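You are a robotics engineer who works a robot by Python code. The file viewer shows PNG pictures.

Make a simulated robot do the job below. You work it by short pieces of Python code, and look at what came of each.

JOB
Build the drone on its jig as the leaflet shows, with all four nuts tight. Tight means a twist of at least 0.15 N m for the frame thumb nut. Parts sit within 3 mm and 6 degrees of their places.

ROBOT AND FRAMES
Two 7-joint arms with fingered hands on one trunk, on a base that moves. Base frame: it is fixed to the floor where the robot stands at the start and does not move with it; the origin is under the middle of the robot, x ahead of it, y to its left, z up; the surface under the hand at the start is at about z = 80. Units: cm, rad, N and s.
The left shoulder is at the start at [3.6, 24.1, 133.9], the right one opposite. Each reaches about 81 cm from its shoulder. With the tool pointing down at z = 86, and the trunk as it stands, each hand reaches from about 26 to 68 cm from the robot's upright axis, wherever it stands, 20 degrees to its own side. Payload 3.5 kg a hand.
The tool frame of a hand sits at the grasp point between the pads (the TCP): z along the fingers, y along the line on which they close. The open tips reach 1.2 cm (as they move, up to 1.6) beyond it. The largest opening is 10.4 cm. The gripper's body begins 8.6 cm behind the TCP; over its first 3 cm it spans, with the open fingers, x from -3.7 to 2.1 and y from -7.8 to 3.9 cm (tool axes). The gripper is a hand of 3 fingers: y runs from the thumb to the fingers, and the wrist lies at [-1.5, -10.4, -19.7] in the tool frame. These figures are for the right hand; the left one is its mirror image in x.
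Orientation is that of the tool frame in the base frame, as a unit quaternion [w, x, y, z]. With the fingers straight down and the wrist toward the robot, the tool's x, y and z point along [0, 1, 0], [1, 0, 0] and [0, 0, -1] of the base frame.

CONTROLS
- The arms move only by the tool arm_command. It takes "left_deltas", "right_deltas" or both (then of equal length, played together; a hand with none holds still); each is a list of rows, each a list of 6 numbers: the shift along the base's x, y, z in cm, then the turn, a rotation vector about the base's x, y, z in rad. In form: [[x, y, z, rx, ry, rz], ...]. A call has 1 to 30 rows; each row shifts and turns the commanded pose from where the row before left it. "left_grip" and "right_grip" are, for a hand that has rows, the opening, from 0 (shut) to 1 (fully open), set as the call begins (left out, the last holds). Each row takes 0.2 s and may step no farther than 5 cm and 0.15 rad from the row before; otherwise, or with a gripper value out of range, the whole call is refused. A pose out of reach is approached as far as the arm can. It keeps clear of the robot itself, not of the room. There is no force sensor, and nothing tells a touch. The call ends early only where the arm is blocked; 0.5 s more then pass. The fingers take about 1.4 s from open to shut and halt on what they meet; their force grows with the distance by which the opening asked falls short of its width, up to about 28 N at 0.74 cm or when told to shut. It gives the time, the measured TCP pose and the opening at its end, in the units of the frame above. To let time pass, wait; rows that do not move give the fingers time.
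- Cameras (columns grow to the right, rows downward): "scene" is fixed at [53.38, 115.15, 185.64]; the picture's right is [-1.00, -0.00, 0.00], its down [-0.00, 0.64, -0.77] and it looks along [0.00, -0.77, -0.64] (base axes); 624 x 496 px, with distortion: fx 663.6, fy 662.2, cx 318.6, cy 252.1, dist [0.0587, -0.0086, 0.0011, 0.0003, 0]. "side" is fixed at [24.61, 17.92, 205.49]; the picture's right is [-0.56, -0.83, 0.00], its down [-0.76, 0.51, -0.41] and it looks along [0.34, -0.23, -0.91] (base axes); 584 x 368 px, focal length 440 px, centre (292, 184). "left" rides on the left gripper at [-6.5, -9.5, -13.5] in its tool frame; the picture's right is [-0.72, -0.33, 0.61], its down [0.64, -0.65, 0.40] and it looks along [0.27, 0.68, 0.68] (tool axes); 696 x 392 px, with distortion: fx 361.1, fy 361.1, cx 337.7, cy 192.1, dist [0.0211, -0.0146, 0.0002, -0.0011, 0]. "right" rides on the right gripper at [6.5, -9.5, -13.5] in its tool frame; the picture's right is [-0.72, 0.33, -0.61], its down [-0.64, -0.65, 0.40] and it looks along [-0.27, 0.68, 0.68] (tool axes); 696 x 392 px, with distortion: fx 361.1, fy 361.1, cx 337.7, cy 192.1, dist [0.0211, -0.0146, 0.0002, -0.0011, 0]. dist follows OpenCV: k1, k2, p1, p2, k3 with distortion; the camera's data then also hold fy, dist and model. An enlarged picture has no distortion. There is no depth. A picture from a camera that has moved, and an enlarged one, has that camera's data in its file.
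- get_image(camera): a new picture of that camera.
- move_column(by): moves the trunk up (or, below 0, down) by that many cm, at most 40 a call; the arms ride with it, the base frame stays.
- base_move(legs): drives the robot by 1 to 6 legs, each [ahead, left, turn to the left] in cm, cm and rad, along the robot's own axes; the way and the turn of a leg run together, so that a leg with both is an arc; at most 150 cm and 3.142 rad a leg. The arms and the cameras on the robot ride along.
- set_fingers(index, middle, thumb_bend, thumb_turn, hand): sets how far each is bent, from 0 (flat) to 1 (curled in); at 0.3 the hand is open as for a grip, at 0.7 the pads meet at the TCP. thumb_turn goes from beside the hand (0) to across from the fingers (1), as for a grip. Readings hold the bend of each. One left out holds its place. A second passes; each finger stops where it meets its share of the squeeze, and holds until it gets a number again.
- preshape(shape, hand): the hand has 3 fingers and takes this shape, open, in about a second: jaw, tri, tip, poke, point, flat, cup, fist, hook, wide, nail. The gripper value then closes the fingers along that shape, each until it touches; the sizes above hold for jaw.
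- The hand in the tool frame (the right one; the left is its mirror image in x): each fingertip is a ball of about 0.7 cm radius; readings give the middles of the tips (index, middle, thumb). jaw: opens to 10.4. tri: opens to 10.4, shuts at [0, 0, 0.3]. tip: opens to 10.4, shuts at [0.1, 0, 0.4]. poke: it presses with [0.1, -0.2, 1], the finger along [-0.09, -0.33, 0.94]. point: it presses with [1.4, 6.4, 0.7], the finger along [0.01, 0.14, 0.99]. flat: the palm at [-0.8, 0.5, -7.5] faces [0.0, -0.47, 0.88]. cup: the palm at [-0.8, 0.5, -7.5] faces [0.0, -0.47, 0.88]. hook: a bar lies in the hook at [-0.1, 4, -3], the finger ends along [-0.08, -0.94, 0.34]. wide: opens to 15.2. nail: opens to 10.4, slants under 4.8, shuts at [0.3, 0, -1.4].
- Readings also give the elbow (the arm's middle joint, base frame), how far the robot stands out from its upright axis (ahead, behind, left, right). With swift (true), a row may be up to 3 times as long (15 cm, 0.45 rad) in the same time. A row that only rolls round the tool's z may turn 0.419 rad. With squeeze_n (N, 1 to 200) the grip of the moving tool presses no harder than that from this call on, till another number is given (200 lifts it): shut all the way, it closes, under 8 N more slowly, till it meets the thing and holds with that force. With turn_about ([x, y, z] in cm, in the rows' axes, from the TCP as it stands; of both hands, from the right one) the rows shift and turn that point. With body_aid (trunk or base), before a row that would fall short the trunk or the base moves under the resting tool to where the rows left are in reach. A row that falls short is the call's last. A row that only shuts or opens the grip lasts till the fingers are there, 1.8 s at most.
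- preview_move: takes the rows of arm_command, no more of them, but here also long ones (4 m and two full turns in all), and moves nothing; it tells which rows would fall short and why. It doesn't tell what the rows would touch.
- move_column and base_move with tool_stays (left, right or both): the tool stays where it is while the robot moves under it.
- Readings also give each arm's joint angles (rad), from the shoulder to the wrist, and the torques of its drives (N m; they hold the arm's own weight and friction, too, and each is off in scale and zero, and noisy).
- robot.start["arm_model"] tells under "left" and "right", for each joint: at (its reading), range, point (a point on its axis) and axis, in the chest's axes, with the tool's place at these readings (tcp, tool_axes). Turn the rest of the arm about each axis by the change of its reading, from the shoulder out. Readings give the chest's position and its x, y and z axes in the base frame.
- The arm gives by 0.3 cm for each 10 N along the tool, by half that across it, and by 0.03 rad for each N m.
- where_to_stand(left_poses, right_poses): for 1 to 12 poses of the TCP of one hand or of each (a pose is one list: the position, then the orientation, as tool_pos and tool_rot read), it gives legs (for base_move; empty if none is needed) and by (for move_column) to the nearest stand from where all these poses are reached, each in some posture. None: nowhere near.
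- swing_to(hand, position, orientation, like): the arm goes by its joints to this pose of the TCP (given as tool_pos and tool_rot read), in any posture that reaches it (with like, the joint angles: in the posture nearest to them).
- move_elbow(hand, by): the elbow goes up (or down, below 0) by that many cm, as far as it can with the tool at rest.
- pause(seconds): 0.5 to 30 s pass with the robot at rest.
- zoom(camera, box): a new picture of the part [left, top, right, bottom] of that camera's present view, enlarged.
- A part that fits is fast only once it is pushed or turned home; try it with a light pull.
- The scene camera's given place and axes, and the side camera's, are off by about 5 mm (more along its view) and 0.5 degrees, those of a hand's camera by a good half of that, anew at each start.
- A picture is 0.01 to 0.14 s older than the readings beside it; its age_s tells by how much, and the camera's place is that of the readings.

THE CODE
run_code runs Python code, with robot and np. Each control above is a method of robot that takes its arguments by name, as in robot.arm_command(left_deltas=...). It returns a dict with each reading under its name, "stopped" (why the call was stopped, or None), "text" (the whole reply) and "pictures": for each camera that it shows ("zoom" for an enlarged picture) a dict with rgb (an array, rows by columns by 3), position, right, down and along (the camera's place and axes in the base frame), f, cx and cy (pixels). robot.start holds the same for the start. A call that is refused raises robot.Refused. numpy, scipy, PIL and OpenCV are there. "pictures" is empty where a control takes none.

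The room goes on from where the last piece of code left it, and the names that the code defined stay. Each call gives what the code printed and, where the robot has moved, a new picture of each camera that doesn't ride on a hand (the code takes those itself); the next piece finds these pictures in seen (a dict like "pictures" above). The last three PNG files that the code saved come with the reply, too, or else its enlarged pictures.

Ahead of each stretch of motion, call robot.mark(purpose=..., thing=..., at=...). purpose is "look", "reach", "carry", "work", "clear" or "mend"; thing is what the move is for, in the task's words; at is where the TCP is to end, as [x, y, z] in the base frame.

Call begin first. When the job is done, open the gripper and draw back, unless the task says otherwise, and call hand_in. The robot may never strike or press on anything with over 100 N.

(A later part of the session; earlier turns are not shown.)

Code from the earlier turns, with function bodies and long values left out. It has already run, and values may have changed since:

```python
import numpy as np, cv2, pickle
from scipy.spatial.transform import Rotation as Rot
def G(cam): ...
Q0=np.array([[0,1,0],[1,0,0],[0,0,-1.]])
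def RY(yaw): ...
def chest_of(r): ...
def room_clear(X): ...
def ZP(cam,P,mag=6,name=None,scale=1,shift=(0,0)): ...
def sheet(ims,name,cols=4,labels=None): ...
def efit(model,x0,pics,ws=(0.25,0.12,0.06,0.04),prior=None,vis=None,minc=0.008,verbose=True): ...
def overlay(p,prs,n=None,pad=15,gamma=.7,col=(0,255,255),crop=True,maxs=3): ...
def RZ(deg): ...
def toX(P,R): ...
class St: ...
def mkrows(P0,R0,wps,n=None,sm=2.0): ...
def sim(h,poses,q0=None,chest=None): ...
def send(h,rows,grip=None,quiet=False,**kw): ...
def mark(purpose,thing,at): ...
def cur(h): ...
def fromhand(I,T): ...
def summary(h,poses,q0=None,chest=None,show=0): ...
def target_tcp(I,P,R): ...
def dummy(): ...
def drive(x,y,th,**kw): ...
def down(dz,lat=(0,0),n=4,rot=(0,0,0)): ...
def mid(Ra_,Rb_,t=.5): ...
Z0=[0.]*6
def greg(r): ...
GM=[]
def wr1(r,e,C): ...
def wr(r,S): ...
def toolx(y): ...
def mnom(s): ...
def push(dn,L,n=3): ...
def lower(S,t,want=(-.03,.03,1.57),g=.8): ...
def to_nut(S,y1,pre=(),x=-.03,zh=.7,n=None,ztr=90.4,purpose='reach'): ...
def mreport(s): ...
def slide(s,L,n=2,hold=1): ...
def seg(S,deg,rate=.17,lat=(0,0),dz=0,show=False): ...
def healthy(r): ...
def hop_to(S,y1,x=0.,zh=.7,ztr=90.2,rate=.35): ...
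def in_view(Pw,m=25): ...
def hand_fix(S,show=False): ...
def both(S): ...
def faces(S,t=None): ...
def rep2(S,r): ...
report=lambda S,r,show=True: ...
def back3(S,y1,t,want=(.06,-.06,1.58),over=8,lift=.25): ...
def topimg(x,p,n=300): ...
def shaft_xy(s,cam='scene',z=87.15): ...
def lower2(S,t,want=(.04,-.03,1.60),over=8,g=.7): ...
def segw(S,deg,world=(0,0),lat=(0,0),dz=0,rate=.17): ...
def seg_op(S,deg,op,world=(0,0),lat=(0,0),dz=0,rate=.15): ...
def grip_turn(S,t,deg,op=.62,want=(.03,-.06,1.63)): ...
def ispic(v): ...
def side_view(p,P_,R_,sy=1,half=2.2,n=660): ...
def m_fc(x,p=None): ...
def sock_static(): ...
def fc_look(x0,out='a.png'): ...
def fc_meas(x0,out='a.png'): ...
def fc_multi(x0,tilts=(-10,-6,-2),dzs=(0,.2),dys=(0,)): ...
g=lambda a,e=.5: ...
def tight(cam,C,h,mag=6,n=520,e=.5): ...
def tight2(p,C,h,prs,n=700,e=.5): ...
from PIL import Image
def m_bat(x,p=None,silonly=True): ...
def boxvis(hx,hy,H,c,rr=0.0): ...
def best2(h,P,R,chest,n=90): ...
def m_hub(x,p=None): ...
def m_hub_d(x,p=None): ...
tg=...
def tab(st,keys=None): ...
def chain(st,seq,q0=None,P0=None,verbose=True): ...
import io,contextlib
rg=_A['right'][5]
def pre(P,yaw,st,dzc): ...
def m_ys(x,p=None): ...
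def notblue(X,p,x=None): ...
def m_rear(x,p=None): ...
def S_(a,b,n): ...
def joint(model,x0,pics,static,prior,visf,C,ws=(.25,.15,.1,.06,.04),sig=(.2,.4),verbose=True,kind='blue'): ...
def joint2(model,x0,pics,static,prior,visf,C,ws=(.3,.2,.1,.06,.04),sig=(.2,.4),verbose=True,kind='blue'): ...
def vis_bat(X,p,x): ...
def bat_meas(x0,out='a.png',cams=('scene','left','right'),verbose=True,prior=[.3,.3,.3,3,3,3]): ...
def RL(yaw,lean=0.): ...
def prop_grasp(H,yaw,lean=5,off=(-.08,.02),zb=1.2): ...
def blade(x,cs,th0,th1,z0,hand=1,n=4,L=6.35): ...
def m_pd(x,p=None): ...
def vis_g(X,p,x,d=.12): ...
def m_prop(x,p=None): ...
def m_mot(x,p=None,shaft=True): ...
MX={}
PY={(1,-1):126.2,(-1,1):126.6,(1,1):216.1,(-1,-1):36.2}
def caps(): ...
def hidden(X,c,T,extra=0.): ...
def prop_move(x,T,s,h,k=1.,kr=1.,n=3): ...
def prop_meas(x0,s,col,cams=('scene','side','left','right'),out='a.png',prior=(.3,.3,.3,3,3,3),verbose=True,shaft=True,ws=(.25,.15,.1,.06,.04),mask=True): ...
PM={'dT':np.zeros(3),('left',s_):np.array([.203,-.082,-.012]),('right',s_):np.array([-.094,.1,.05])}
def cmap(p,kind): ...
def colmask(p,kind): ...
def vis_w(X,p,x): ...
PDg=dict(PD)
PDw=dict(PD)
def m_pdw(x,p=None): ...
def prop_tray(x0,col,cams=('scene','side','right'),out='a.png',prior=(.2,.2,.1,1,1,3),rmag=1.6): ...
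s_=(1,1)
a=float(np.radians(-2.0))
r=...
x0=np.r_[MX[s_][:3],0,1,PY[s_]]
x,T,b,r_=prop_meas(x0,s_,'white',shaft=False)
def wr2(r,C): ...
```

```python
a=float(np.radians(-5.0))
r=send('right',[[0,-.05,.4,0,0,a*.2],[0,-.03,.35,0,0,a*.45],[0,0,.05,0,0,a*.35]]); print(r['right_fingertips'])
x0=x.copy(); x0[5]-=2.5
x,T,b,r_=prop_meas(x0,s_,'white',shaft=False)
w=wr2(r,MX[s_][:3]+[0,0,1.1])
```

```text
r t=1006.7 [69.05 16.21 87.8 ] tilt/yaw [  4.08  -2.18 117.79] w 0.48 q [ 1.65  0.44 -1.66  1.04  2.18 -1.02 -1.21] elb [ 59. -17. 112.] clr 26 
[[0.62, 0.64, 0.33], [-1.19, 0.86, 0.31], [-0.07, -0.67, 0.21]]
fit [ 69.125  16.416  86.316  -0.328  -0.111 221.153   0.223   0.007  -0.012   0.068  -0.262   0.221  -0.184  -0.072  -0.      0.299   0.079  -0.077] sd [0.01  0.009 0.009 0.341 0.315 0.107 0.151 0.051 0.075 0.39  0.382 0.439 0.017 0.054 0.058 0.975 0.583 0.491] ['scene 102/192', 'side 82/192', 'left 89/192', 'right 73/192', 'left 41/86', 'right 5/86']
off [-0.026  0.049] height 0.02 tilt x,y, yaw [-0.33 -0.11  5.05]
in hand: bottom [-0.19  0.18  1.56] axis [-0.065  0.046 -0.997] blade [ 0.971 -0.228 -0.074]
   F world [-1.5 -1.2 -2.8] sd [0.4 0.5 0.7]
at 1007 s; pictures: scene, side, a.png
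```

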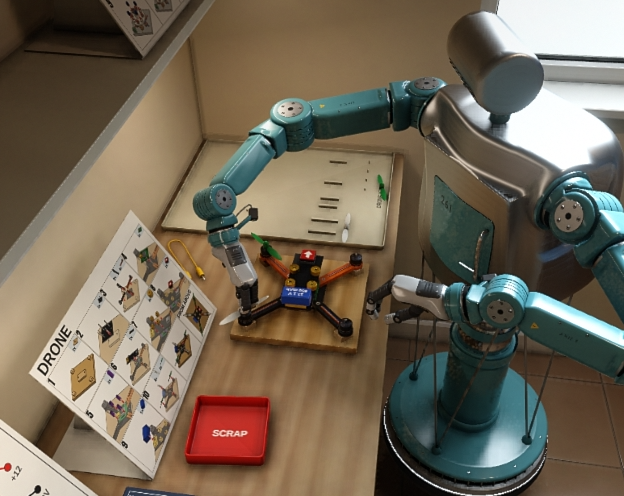

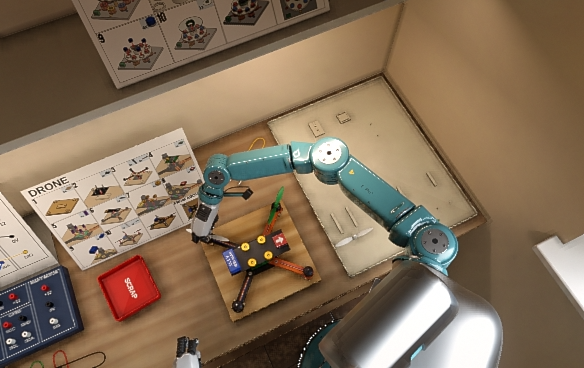

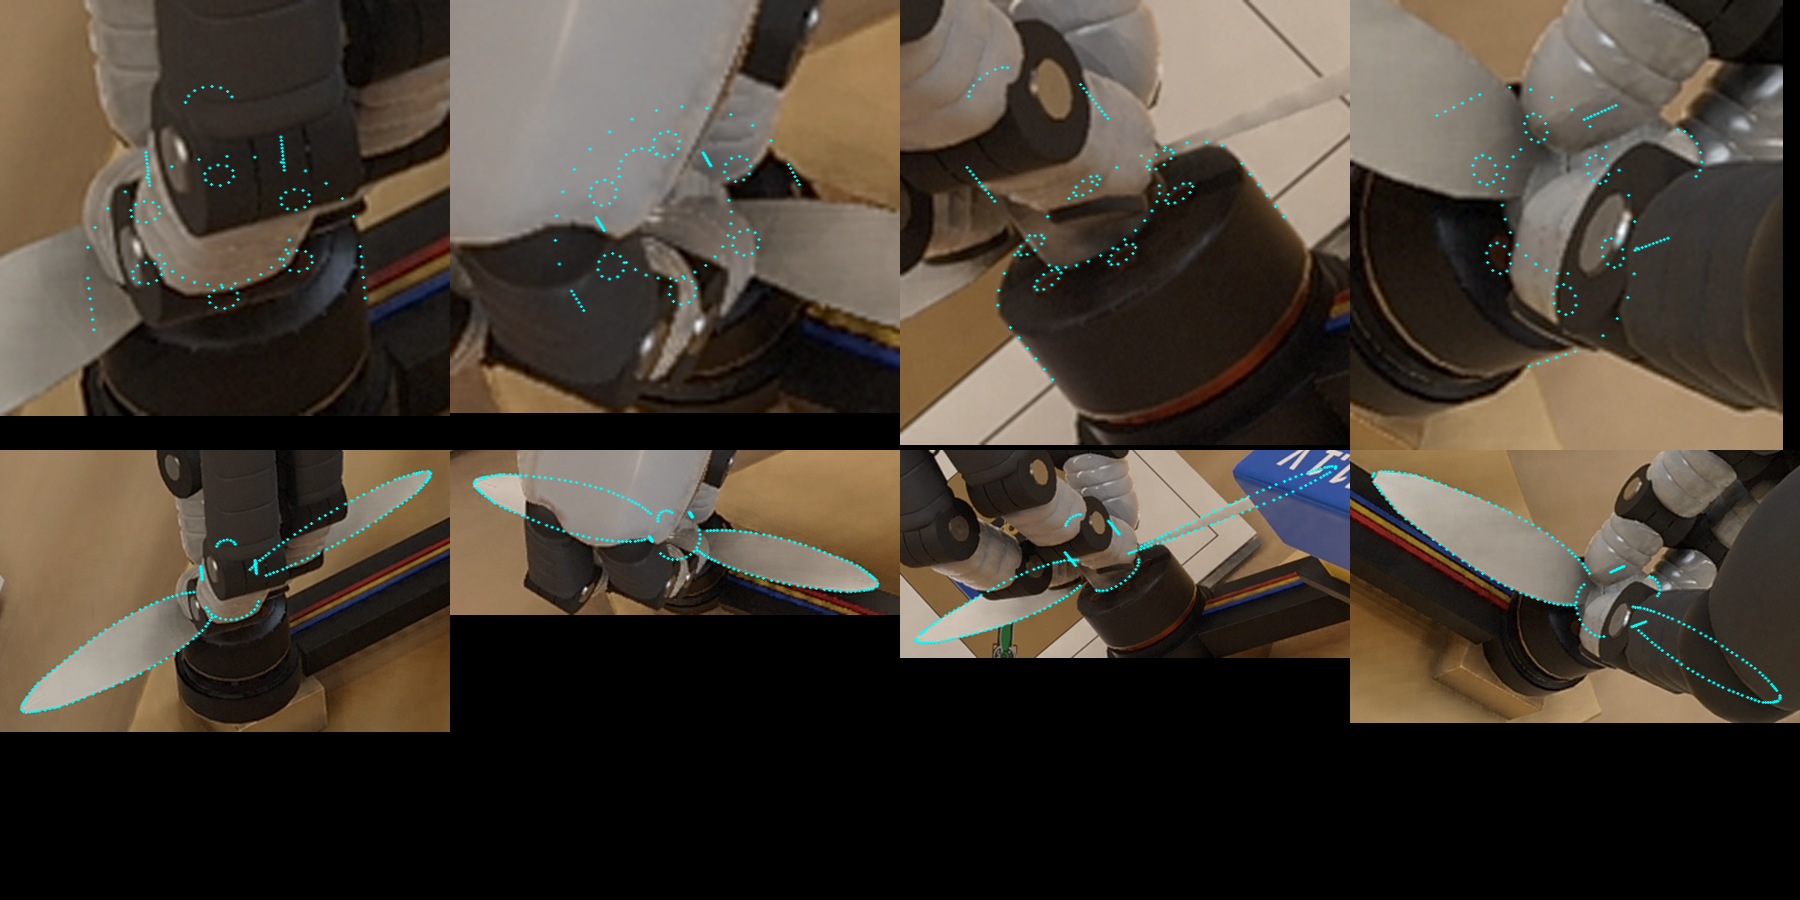

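```python
mark('clear','white propeller',[69.1,16.2,92])
r=send('right',[[0,0,.12,0,0,0],[0,0,.08,0,0,0],[0,0,.6,0,0,0],[0,0,1.7,0,0,0],[0,0,1.7,0,0,0]],0.21)
x,T,b,r_=prop_meas(x,s_,'white',cams=('scene','side','left'),shaft=False)
PD=PDw
pw={}
for k,col,hd,x0 in(('w2','white',-1,np.r_[46.5,-19.2,80.3,0,0,82.4]),('g2','green',1,np.r_[36.1,-37.3,80.3,0,0,93])):
    PD=PDw if col=='white' else PDg; m_prop.hand=hd
    pics=[ZP(c,x0[:3]+[0,0,.5],6) for c in('scene','side')]
    xx=efit(m_prop,x0,[cmap(p,col) for p in pics],ws=(.35,.2,.12,.06,.04),prior=[.3,.3,.03,.5,.5,3],vis=vis_w if col=='white' else vis_g); pw[k]=(xx,[overlay(p,m_prop(xx,p),(450,500),pad=60) for p in pics])
sheet(pw['w2'][1]+pw['g2'][1],'b.png',4)
```

```text
r t=1008.1 [69.17 16.45 91.98] tilt/yaw [  3.69  -2.05 117.54] w 2.35 q [ 1.71  0.46 -1.64  1.07  2.17 -1.08 -1.15] elb [ 59. -17. 113.] clr 27 
fit [ 69.127  16.386  86.298  -0.617  -0.484 221.104   0.296  -0.02   -0.062   0.191  -0.512   0.579] sd [0.009 0.01  0.012 0.406 0.396 0.137 0.155 0.053 0.078 0.422 0.501 0.446] ['scene 111/192', 'side 84/192', 'left 71/192', 'left 20/86']
off [-0.024  0.019] height -0.00 tilt x,y, yaw [-0.62 -0.48  5.  ]
fit [ 46.516 -19.136  80.282   0.154  -0.01   82.241] sd [0.005 0.015 0.019 0.157 0.424 0.049] ['scene 147/192', 'side 181/192']
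fit [ 36.118 -37.316  80.271  -0.638   0.892  92.958] sd [0.012 0.032 0.029 0.142 0.997 0.089] ['scene 97/192', 'side 11/192']
at 1008 s; pictures: scene, side, a.png, b.png
```

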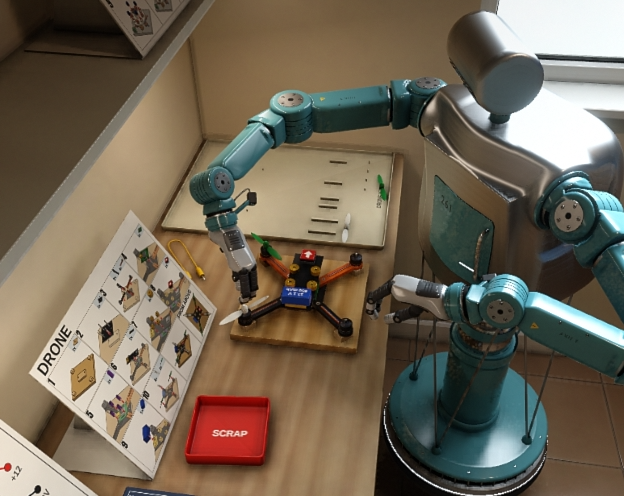

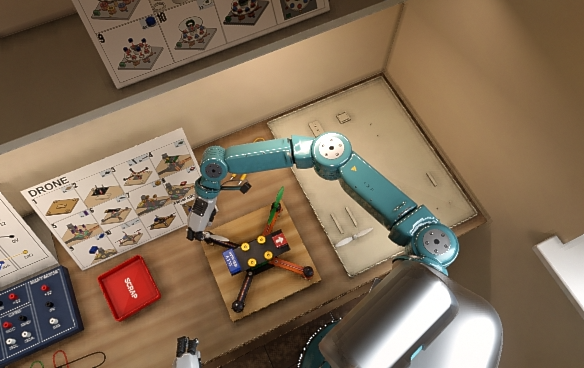

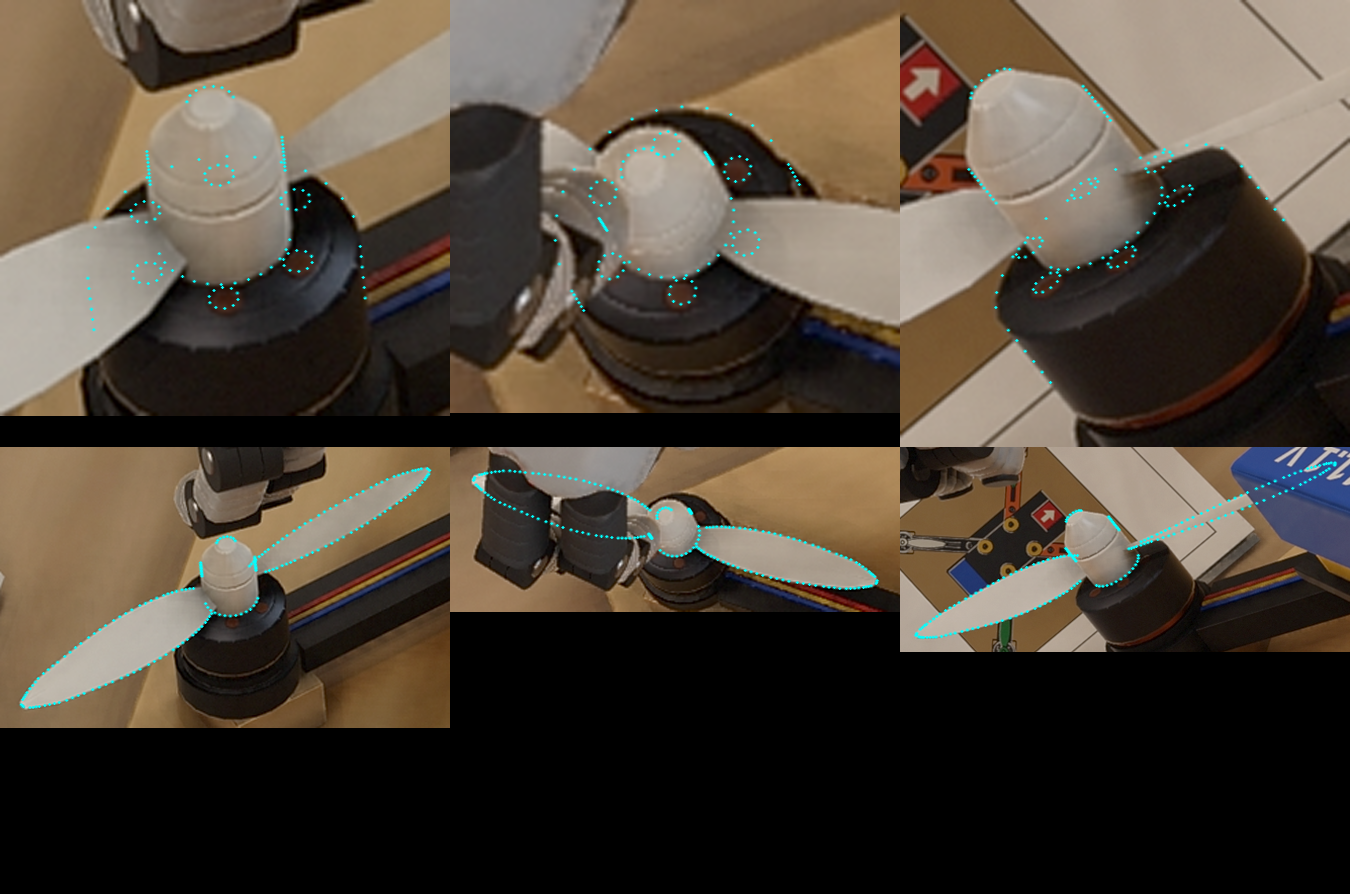

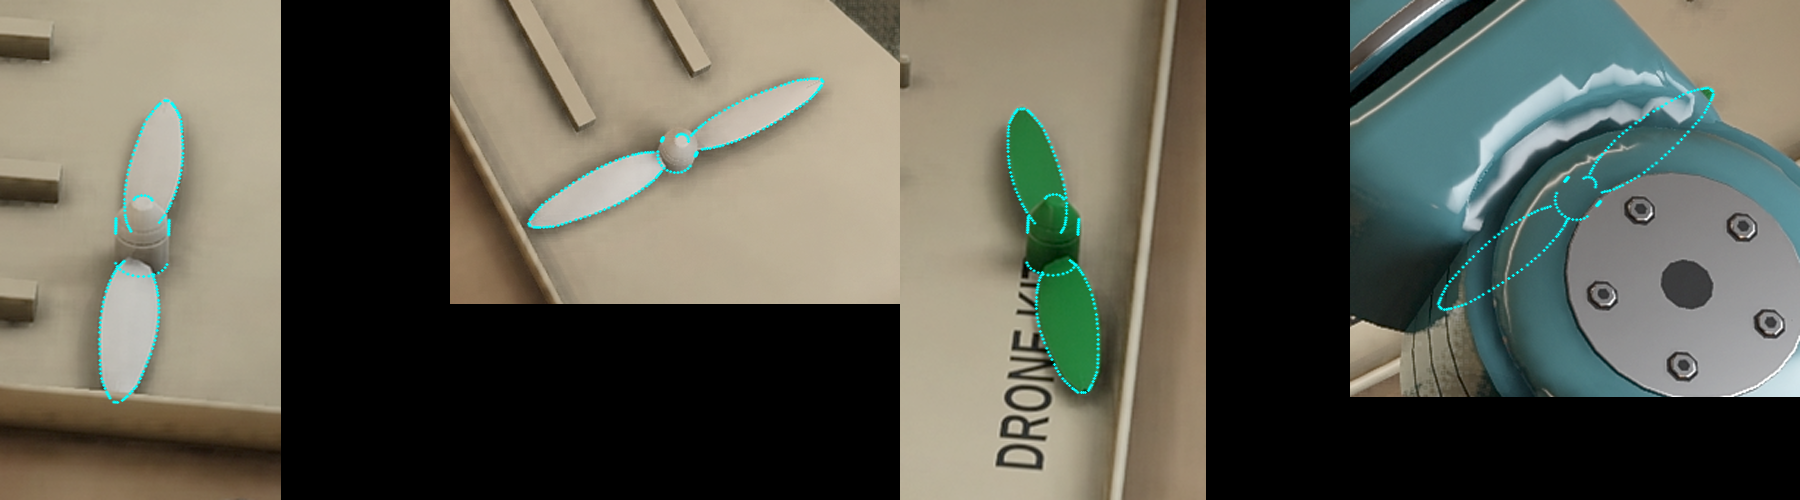

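```python
tg.update({'w2':((46.5,-19.14,81.85),-7.8),'m---':((44.95,-1.3,87.85),-53.8),'g2':((36.1,-37.3,81.85),3),'m-+g':((48.07,19.55,87.85),36.6)})
T=cur('right'); q_now=np.array(r['right_joint angles']); ch0=chest_of(St.r); print(St.r['robot x, y, heading'],St.r['chest position'])
def to_pre(st):
    Pp,yp=pre(np.array(tg['w2'][0])+[0,0,7],-7.8,st,st[3]+19); Pp[2]=max(Pp[2],88.); n=25
    return [(T[0]+(Pp-T[0])*k+[0,0,3*np.sin(np.pi*k)],RY(117.5+(yp-117.5)*k)) for k in np.linspace(0,1,n)[1:]]
res=[]
for x_ in(-10,-6,-2,2):
  for y_ in(0,5,10,15):
    for th in(-10,0,10,20,28):
        for dz in(-19,):
            st=(x_,y_,th,dz); s0=sim('right',to_pre(st),q_now,ch0)
            if s0[:,10].max()>.02: continue
            with contextlib.redirect_stdout(io.StringIO()):
                o=chain(st,['w2','m---','g2','m-+g'],s0[-1,:7],(np.array(tg['w2'][0])+[0,0,7],RY(-7.8)))
            m=[np.minimum(s[-6:,:7]-rg[:,0],rg[:,1]-s[-6:,:7]).min() for s in o]; err=max(s[:,10].max() for s in o)
            rc=min(room_clear(s[:,7:10]).min() for s in o+[s0]); mm=min(np.minimum(s[:,:7]-rg[:,0],rg[:,1]-s[:,:7]).min() for s in o)
            if err<.02: res.append((round(min(min(m),(rc-6)/20),2),st,np.round(m,2).tolist(),round(rc,1),round(mm,2),min(s[:,9].min() for s in o).round(0)))
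for r_ in sorted(res,reverse=True)[:16]: print(r_)
dummy()
```

```text
[11.01, -3.46, 0.486] [16.43, -0.44, 115.24]
(np.float64(0.24), (-10, 15, 10, -19), [0.4, 0.24, 0.32, 0.61], np.float64(11.5), np.float64(0.23), np.float64(109.0))
(np.float64(0.23), (-6, 15, 0, -19), [0.41, 0.26, 0.23, 0.61], np.float64(11.4), np.float64(0.21), np.float64(111.0))
(np.float64(0.2), (-2, 15, -10, -19), [0.43, 0.28, 0.2, 0.4], np.float64(12.0), np.float64(0.2), np.float64(113.0))
(np.float64(0.19), (2, 15, -10, -19), [0.3, 0.19, 0.23, 0.44], np.float64(11.8), np.float64(0.06), np.float64(111.0))
(np.float64(0.19), (-10, 15, 0, -19), [0.41, 0.34, 0.19, 0.56], np.float64(12.6), np.float64(0.19), np.float64(112.0))
(np.float64(0.18), (-2, 15, 0, -19), [0.31, 0.18, 0.29, 0.64], np.float64(11.1), np.float64(0.06), np.float64(109.0))
(np.float64(0.17), (-6, 15, 10, -19), [0.33, 0.17, 0.39, 0.63], np.float64(11.7), np.float64(0.08), np.float64(107.0))
(np.float64(0.17), (-6, 15, -10, -19), [0.41, 0.38, 0.17, 0.34], np.float64(11.7), np.float64(0.17), np.float64(115.0))
(np.float64(0.15), (-10, 15, 20, -19), [0.33, 0.15, 0.25, 0.61], np.float64(9.0), np.float64(0.12), np.float64(106.0))
(np.float64(0.15), (-10, 15, -10, -19), [0.37, 0.48, 0.15, 0.26], np.float64(12.2), np.float64(0.15), np.float64(116.0))
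(np.float64(0.15), (-10, 10, 20, -19), [0.31, 0.15, 0.22, 0.62], np.float64(9.2), np.float64(0.07), np.float64(106.0))
(np.float64(0.12), (-6, 10, 0, -19), [0.41, 0.24, 0.19, 0.45], np.float64(8.3), np.float64(0.17), np.float64(111.0))
(np.float64(0.1), (-10, 10, 10, -19), [0.39, 0.22, 0.29, 0.61], np.float64(8.0), np.float64(0.18), np.float64(108.0))
(np.float64(0.1), (-10, 10, 0, -19), [0.4, 0.33, 0.15, 0.4], np.float64(7.9), np.float64(0.15), np.float64(113.0))
(np.float64(0.08), (2, 10, -10, -19), [0.26, 0.17, 0.15, 0.27], np.float64(7.6), np.float64(0.02), np.float64(111.0))
(np.float64(0.08), (-2, 10, 0, -19), [0.25, 0.17, 0.21, 0.48], np.float64(7.7), np.float64(0.02), np.float64(109.0))
at 1008 s; pictures: z.png
```

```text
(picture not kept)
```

```python
NS=(-4,14.5,0,-19); PD=PDw; m_prop.hand=-1; xw=pw['w2'][0].copy(); xw[2:5]=[80.3,0,0]
YW,LW=xw[5]-90,3
Pg,Rg=prop_grasp(xw[:3],YW,LW,(-.08,.05),1.2)
Pp,yp=pre(np.r_[Pg[:2],92.5],YW,NS,0); print(Pp,yp)
T=cur('right'); Rp=RL(yp,LW)
rows,poses=mkrows(T[0],T[1],[((T[0]+Pp)/2+[0,0,1],mid(T[1],Rp,.5)),(Pp,Rp)],None,2.0); s=summary('right',poses); print(len(rows))
t=robot.preview_move(right_deltas=rows)['text']; print(t[:200]); assert t.startswith('every')
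mark('reach','white propeller',[float(v) for v in Pg])
r=send('right',rows,squeeze_n=10)
r=drive(*NS[:3]); print(r['right_tool_pos'],r['left_tool_pos'],r['right_elbow'],r['left_elbow'],r['right_joint angles'],r['chest position'])
Image.fromarray(G('left')['rgb']).save('b.png')
```

```text
[71.296 -9.554 92.5  ] 20.08638874026724
minElbZ 114 roomElb 18.8 roomWr 25.2 chest 27.4 jm [0.9 0.9 0.5 0.3 0.7 1.  1.8] err 0.000 maxstep 0.22 end [ 2.08  1.29 -2.06  2.16  0.88 -1.05  1.23] [ 52. -41. 117.]
16
every row is in reach
right fingertips at the last pose, as now bent (base frame): [[72.9, -8.2, 92.2], [73.5, -9.8, 92.2], [69.7, -10.0, 92.2]]
r t=1011.7 [71.32 -9.35 92.6 ] tilt/yaw [ 1.35 -3.06 19.72] w 2.27 q [ 2.04  1.29 -2.04  2.16  0.87 -1.05  1.24] elb [ 52. -41. 117.] clr 19 
base [-4.01, 15.13, -0.006] None
[45.96, -18.95, 92.49] [40.01, 31.35, 101.48] [14.48, -37.27, 117.01] [10.06, 67.6, 107.64] [2.044, 1.281, -2.037, 2.154, 0.88, -1.056, 1.237] [1.74, 14.81, 115.51]
at 1014 s; pictures: scene, side, b.png
```

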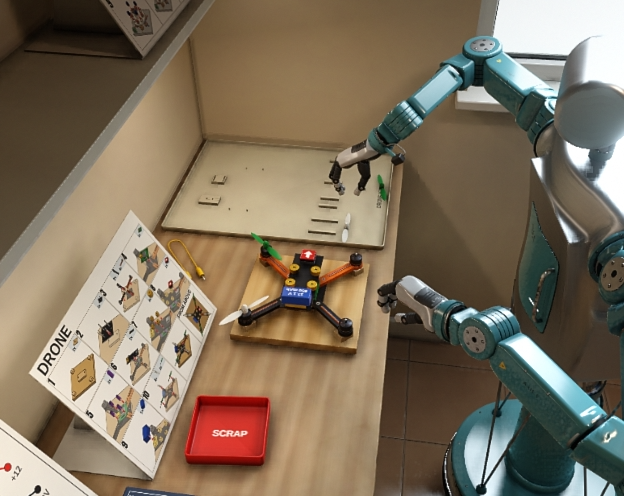

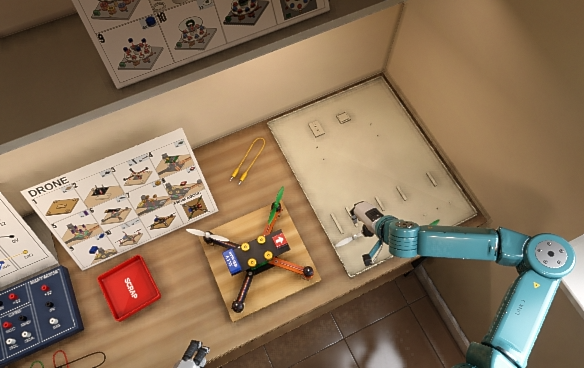

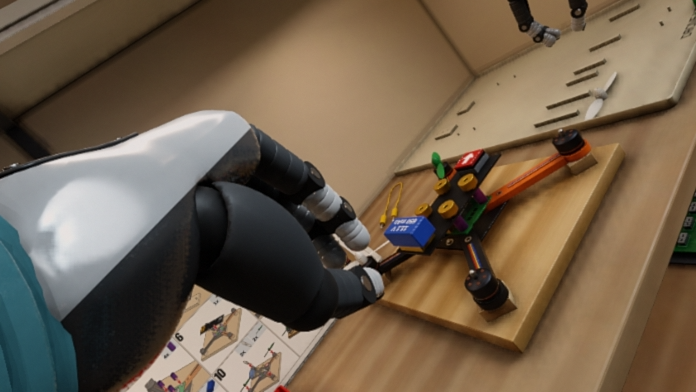

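```python
x,xs,T,I=prop_tray(xw,'white',rmag=2.2,prior=(.2,.2,.05,.5,.5,2))
a=robot.zoom(camera='left',box=[600,180,696,300])['pictures']['zoom']['rgb']; b=G('right')['rgb']; sheet([g(a,.6),b],'b.png',2)
```

```text
fit [ 46.514 -19.147  80.267  -0.184   0.085  82.252  -0.12    0.023  -0.064] sd [0.005 0.016 0.019 0.128 0.362 0.049 0.027 0.026 0.07 ] ['scene 148/192', 'side 132/192', 'right 153/192']
hub at 1.2 in tool [-0.18 -0.07 10.94] bottom [-0.18 -0.13 12.14] axis [ 0.006  0.051 -0.999] blade [ 1.    -0.008  0.006] tcp [ 45.94 -18.91  92.33]
at 1014 s; pictures: a.png, b.png
```

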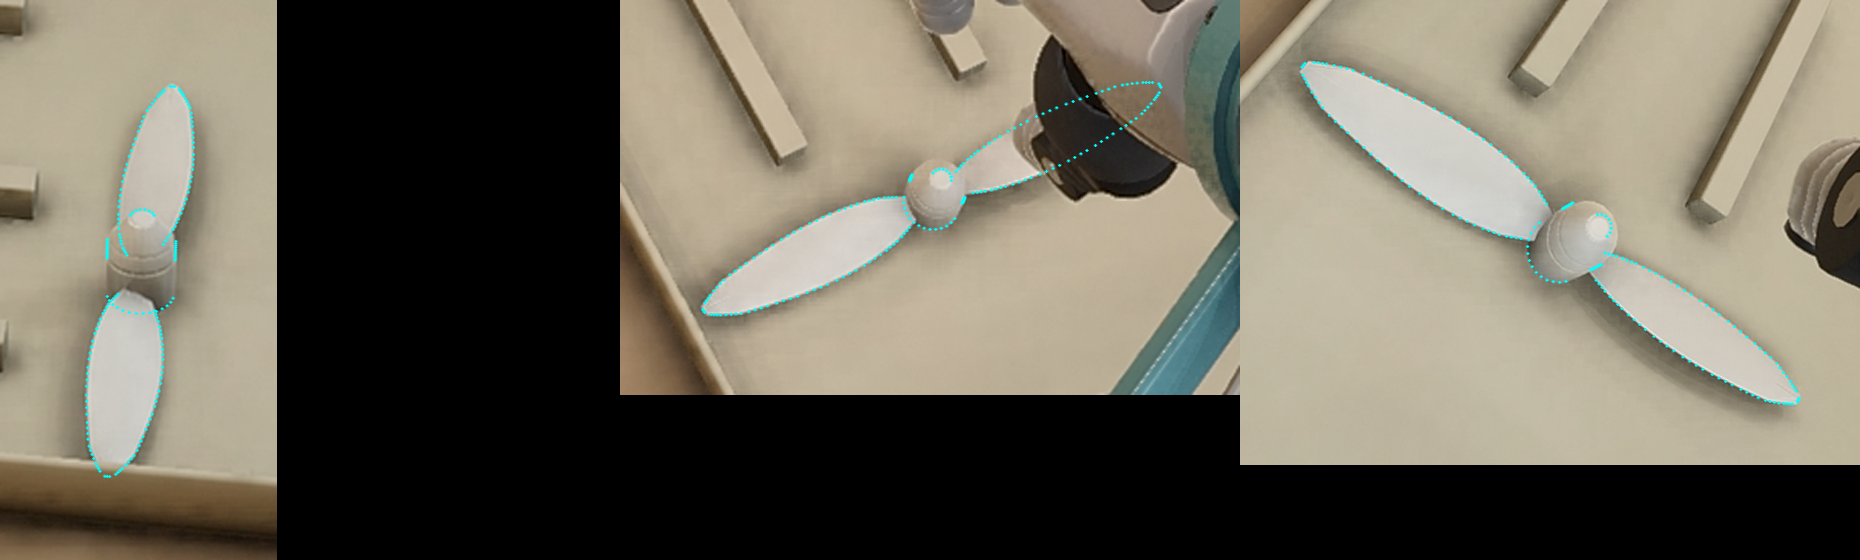

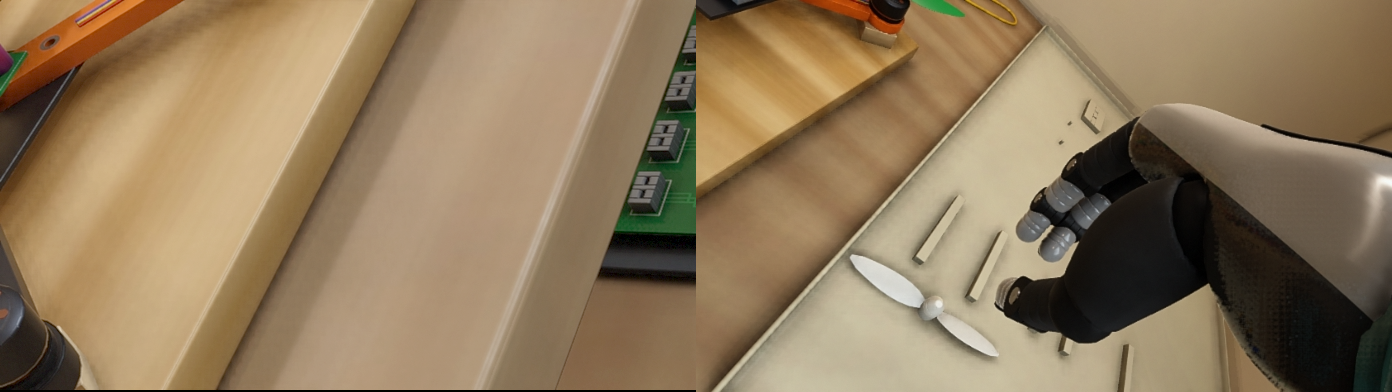

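```python
LW=5; xr=xs[-1].copy(); Pg,Rg=prop_grasp(xr[:3],YW,LW,(-.11,.15),1.2); d=Pg-T[0]; rot=Rot.from_matrix(Rg@T[1].T).as_rotvec(); print(d,np.degrees(rot))
r=down(-d[2]-.15,d[:2],7,rot)
x,xs,T,I=prop_tray(xw,'white')
```

```text
[  0.291  -0.082 -10.592] [-0.462 -2.066  0.45 ]
r t=1016.1 [ 46.4  -18.95  82.05] tilt/yaw [-0.76 -5.06 -7.95] w 2.27 q [ 1.78  1.2  -2.13  2.05  0.48 -0.88  1.53] elb [ 17. -36. 114.] clr 17 
fit [ 46.519 -19.142  80.269  -0.136  -0.553  82.227   0.087  -0.012   0.025] sd [0.006 0.02  0.022 0.147 0.484 0.058 0.036 0.031 0.054] ['scene 151/192', 'side 96/192', 'right 101/192']
hub at 1.2 in tool [-0.18  0.15  0.58] bottom [-0.18  0.06  1.78] axis [ 0.001  0.08  -0.997] blade [ 1.    -0.     0.001] tcp [ 46.41 -18.94  82.06]
at 1016 s; pictures: scene, side, a.png
```

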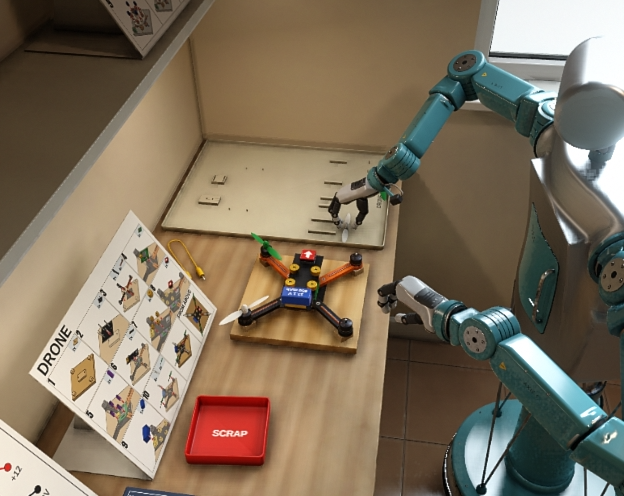

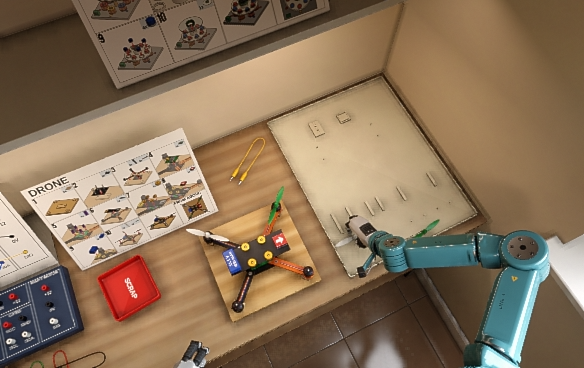

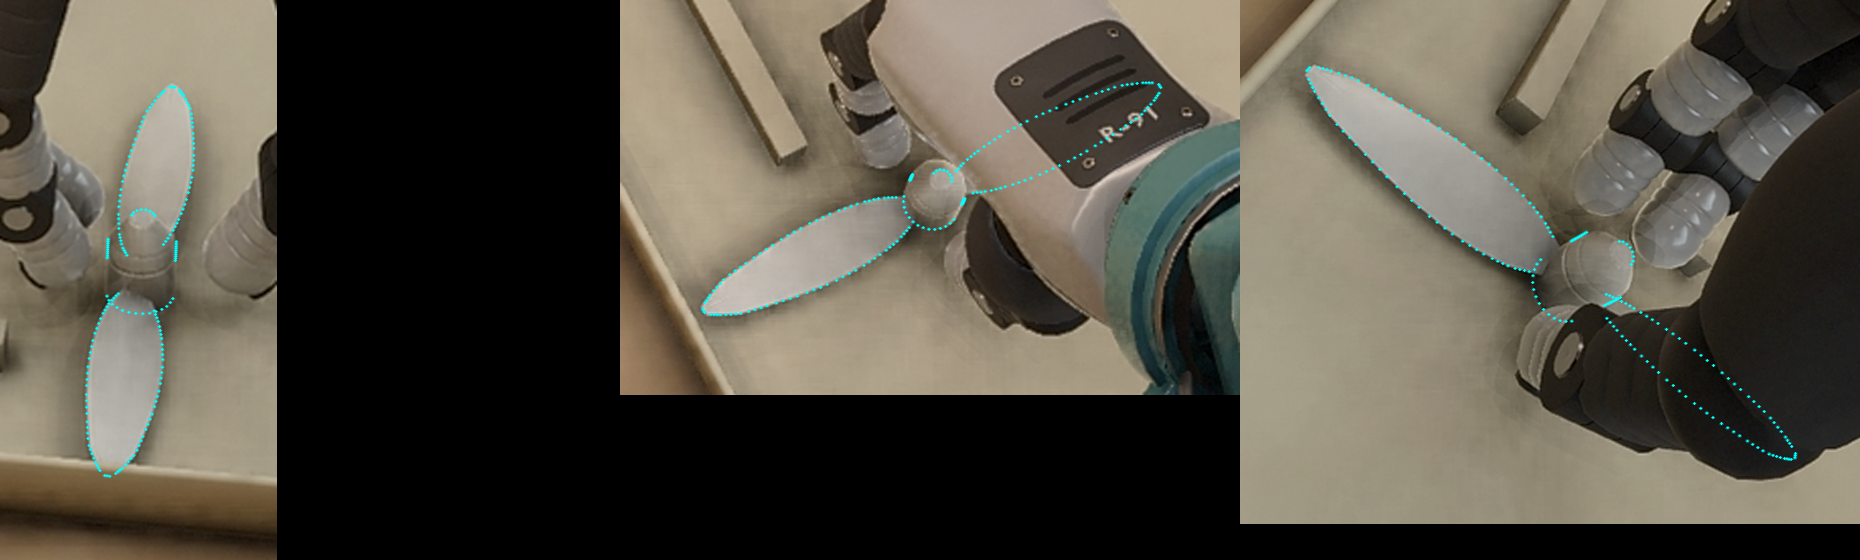

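```python
lat=-.05*toolx(YW); r=down(.25,lat[:2],2)
r=send('right',[Z0]*4,0.0,squeeze_n=15); print(r['right_fingertips'],r['right_width'])
x,xs,T,I=prop_tray(xw,'white',prior=(.2,.2,.1,3,3,5))
```

```text
r t=1016.9 [ 46.35 -18.99  81.78] tilt/yaw [-0.76 -5.06 -7.95] w 2.27 q [ 1.77  1.2  -2.13  2.05  0.47 -0.88  1.53] elb [ 17. -36. 114.] clr 17 
r t=1018.3 [ 46.35 -18.97  81.78] tilt/yaw [-0.76 -5.06 -7.95] w 0.69 q [ 1.77  1.19 -2.13  2.05  0.47 -0.88  1.53] elb [ 17. -36. 114.] clr 17 
[[0.52, 0.93, 0.4], [-1.11, 0.69, 0.24], [-0.1, -1.17, 0.25]] 0.69
fit [ 46.369 -19.267  80.298  -0.427  -1.895  85.879  -0.084  -0.026   0.05 ] sd [0.006 0.024 0.023 0.155 0.583 0.06  0.039 0.03  0.053] ['scene 126/192', 'side 77/192', 'right 78/192']
hub at 1.2 in tool [-0.24 -0.04  0.29] bottom [-0.24 -0.11  1.49] axis [ 0.003  0.056 -0.998] blade [ 0.998 -0.064 -0.001] tcp [ 46.29 -19.05  81.84]
at 1018 s; pictures: scene, side, a.png
```

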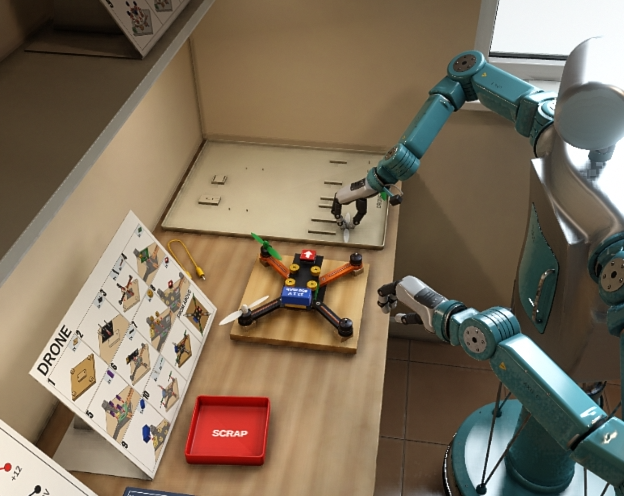

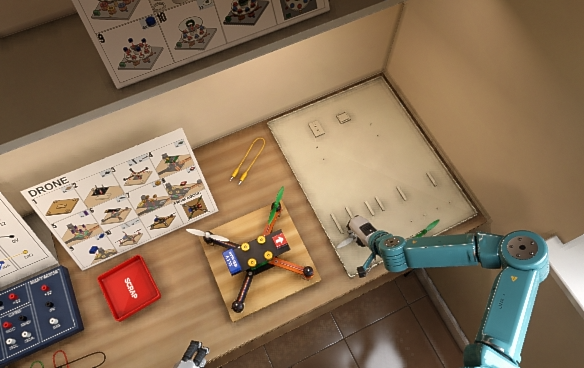

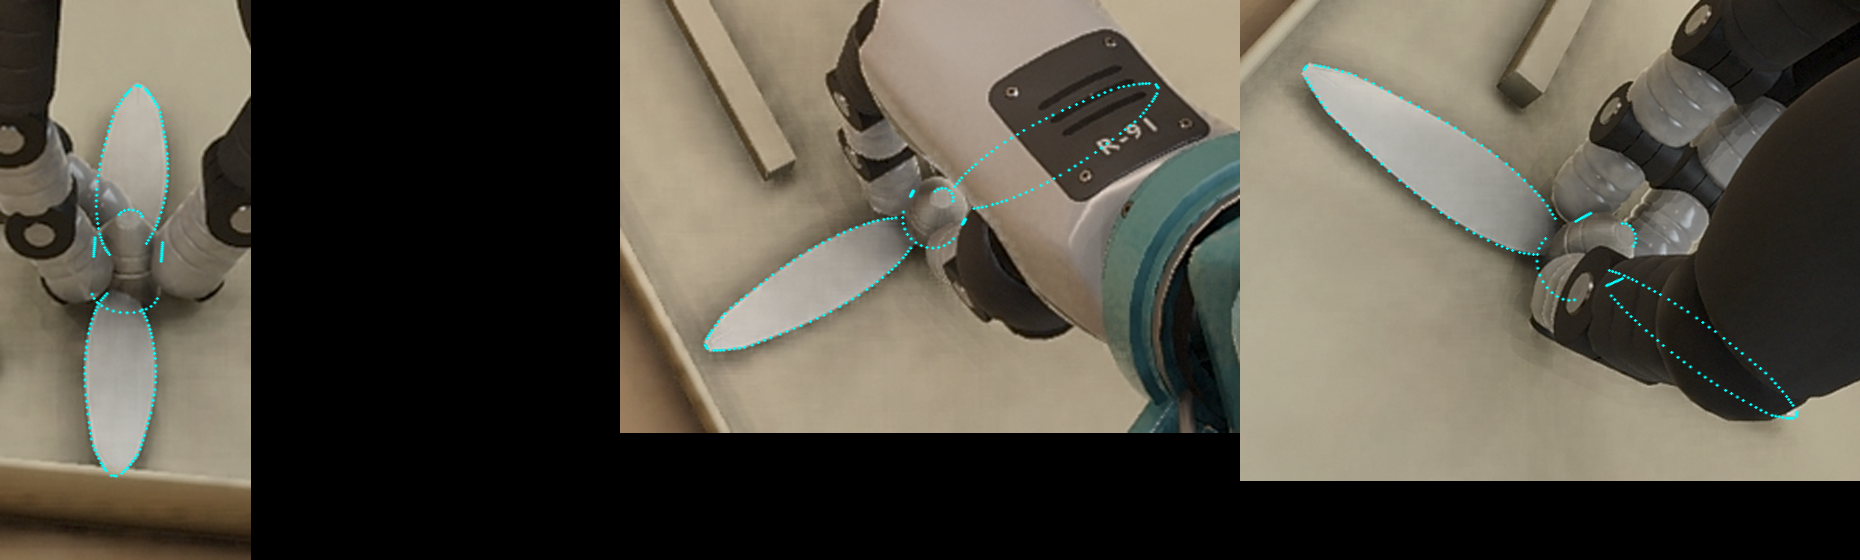

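```python
IP=I; s_=(-1,-1)
Ph,Rh=target_tcp(IP,MX[s_][:3]+[0,0,2.0],RZ(PY[s_])); T=cur('right'); print(Ph,toX(Ph,Rh@Q0.T)[3:])
A=T[0]+[0,0,1.5]
rows,poses=mkrows(A,T[1],[(A+[0,0,2.5],T[1]),(A+[-.3,4,8.3],mid(T[1],Rh,.35)),(Ph+[.2,-3,2.2],mid(T[1],Rh,.92)),(Ph,Rh,2.5)],None,2.0)
rows=[[0,0,.3,0,0,0],[0,0,.55,0,0,0],[0,0,.65,0,0,0]]+rows; s=summary('right',poses); print(len(rows)); print(np.array([p for p,_ in poses]).round(1))
t=robot.preview_move(right_deltas=rows)['text']; print(t[:200]); assert t.startswith('every')
mark('carry','white propeller',[float(v) for v in Ph-[0,0,2]])
r=send('right',rows); print(r['right_fingertips'],r['stopped'])
PM['dT']=np.zeros(3)
x,T,b,r_=prop_meas(fromhand(IP,cur('right')),s_,'white',prior=(.3,.3,.3,4,4,4))
```

```text
[45.162 -1.217 89.797] [ -2.639  -1.854 -57.461]
minElbZ 115 roomElb 17.5 roomWr 17.0 chest 20.6 jm [1.  0.8 0.4 0.3 1.8 0.1 0.5] err 0.000 maxstep 0.17 end [ 1.8   0.42 -1.84  1.9   1.1  -1.88  2.46] [ 32. -19. 116.]
14
[[ 46.3 -19.   84.3]
 [ 46.2 -18.3  86.5]
 [ 46.1 -16.9  88.9]
 [ 46.  -15.2  90.8]
 [ 45.9 -13.   91.7]
 [ 45.7 -10.4  91.8]
 [ 45.6  -7.8  91.9]
 [ 45.4  -5.3  91.8]
 [ 45.3  -3.1  91.1]
 [ 45.2  -1.7  90.2]
 [ 45.2  -1.2  89.8]]
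every row is in reach
right fingertips at the last pose, as now bent (base frame): [[46.2, -1.7, 89.4], [44.7, -2.4, 89.5], [44.5, -0.3, 89.5]]
r t=1021.6 [45.35 -1.32 89.94] tilt/yaw [ -2.69  -1.85 -57.81] w 0.7 q [ 1.9   0.39 -1.94  1.89  1.18 -1.79  2.5 ] elb [ 32. -18. 118.] clr 32 
[[0.66, 0.86, 0.46], [-1.25, 0.71, 0.33], [-0.1, -1.17, 0.25]] None
fit [45.313 -1.527 88.451  1.082  0.952 38.188  0.026  0.009 -0.032 -0.309  0.003  0.026 -0.097 -0.162 -0.062 -0.208 -0.24  -0.188] sd [0.01  0.013 0.016 0.401 0.389 0.14  0.068 0.13  0.071 0.385 0.371 0.55  0.007 0.028 0.036 0.312 0.285 0.276] ['scene 72/192', 'side 46/192', 'left 112/192', 'right 71/192', 'left 77/102', 'right 50/102']
off [ 0.364 -0.205] height 2.15 tilt x,y, yaw [1.08 0.95 1.99]
in hand: bottom [-0.26 -0.07  1.57] axis [ 0.004  0.077 -0.997] blade [ 0.995 -0.1   -0.004]
at 1022 s; pictures: scene, side, a.png
```

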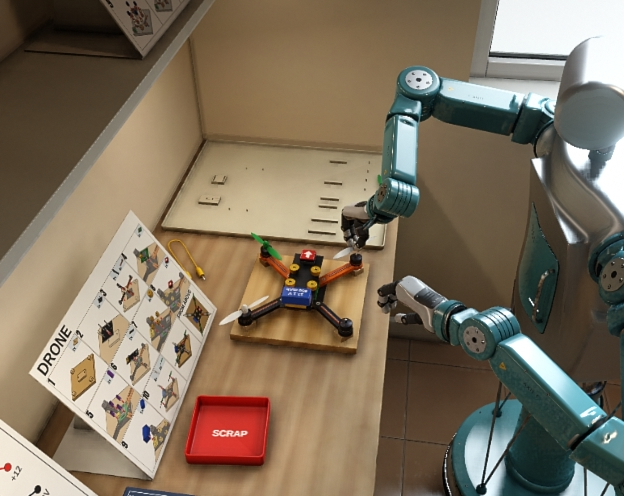

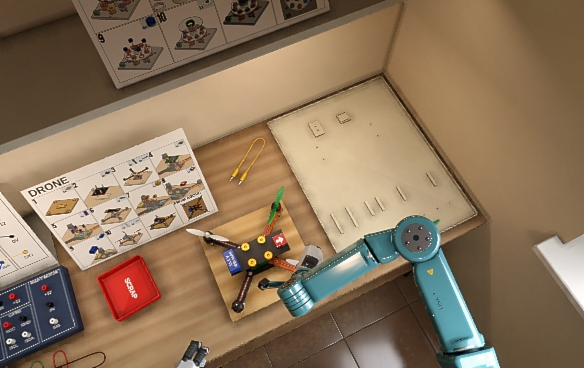

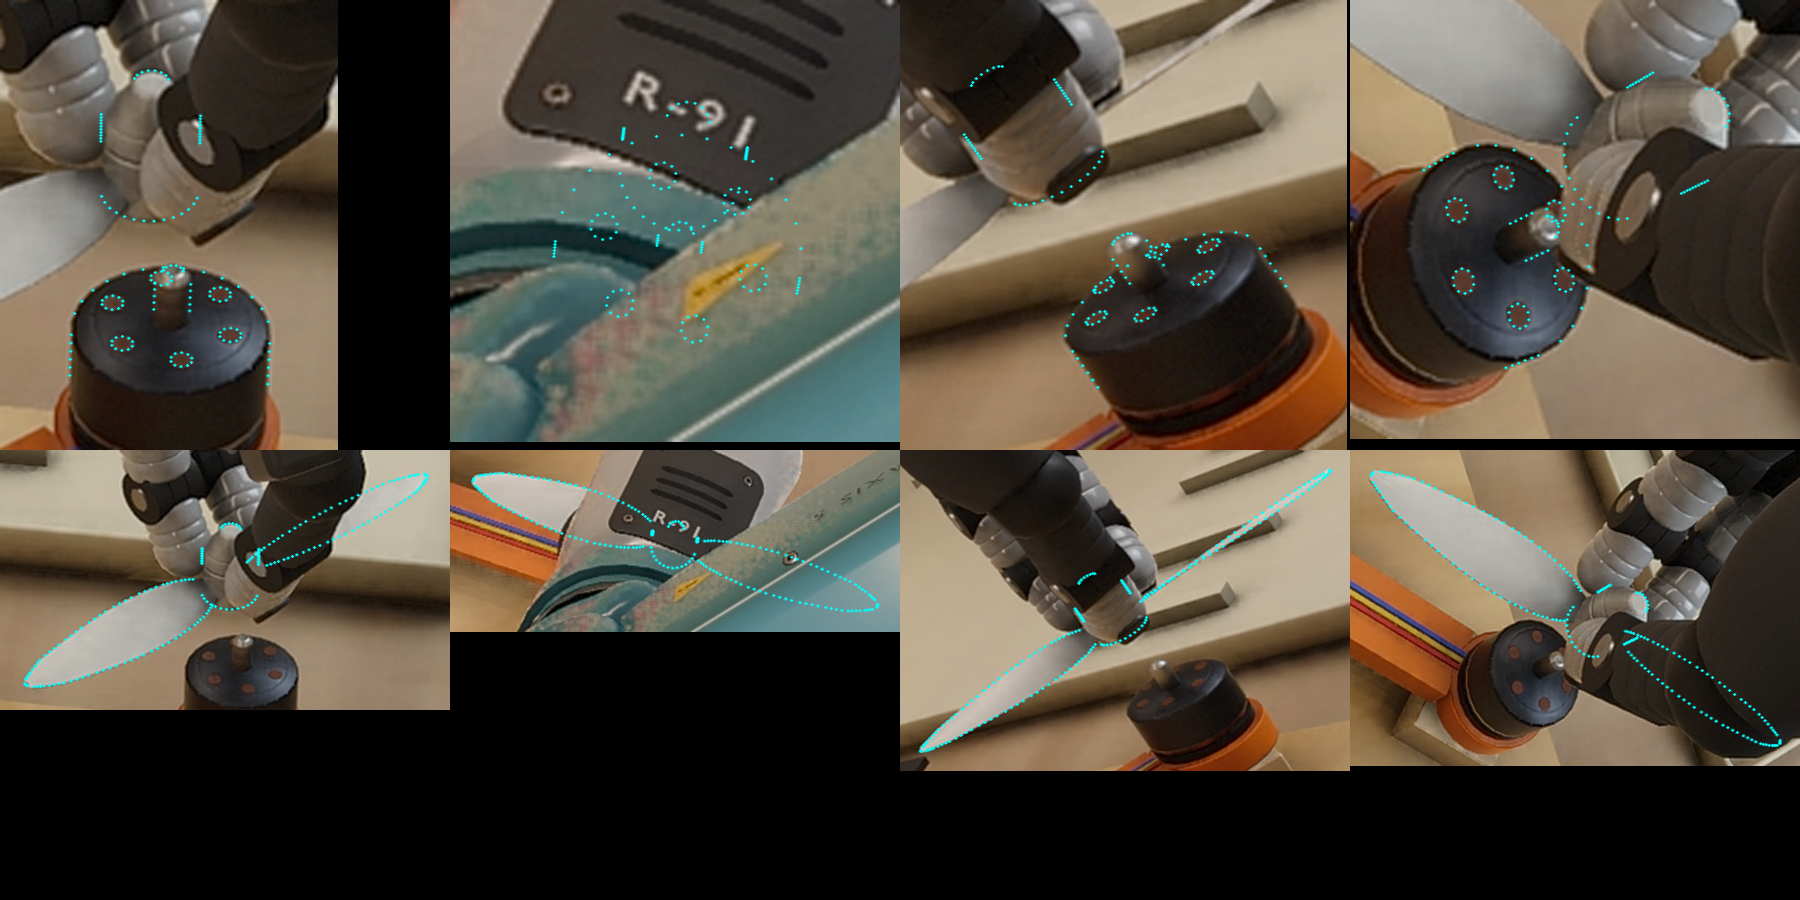

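```python
def remot(s,cams=('scene',)):
    pics=[ZP(c,MX[s][:3],6) for c in cams]; x=efit(m_mot,MX[s],pics,ws=(.12,.06,.04),prior=[.1,.1,0,0,0,1],verbose=False); print('motor moved',(x-MX[s]).round(3)); MX[s]=x
remot(s_); PY[s_]=36.1
r,x0=prop_move(x,T,s_,1.12,k=.7,kr=.9); print(r['right_fingertips'])
x,T,b,r_=prop_meas(x0,s_,'white',cams=('scene','left','right'))
```

```text
motor moved [-0.004  0.021  0.     0.     0.    -0.105]
move [-0.275  0.178 -1.031] [-1.  -0.8 -1.9]
r t=1022.5 [45.06 -1.11 88.79] tilt/yaw [ -3.37  -2.46 -59.48] w 0.64 q [ 1.87  0.36 -1.96  1.87  1.17 -1.81  2.55] elb [ 33. -17. 117.] clr 31 
[[0.66, 0.86, 0.46], [-1.25, 0.71, 0.33], [-0.06, -1.23, 0.33]]
fit [45.024 -1.295 87.25   0.115 -1.434 37.29   0.108 -0.129 -0.108 -0.805  0.137  0.446  0.002 -0.011 -0.068 -0.592  0.066 -0.208] sd [0.009 0.033 0.026 0.473 0.402 0.167 0.086 0.161 0.091 0.511 0.448 0.803 0.019 0.049 0.045 0.964 0.562 0.521] ['scene 84/192', 'left 116/192', 'right 76/192', 'left 54/102', 'right 14/102']
off [0.08  0.006] height 0.95 tilt x,y, yaw [ 0.11 -1.43  1.19]
in hand: bottom [-0.25 -0.01  1.63] axis [-0.007  0.055 -0.998] blade [ 0.993 -0.113 -0.013]
at 1023 s; pictures: scene, side, a.png
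```

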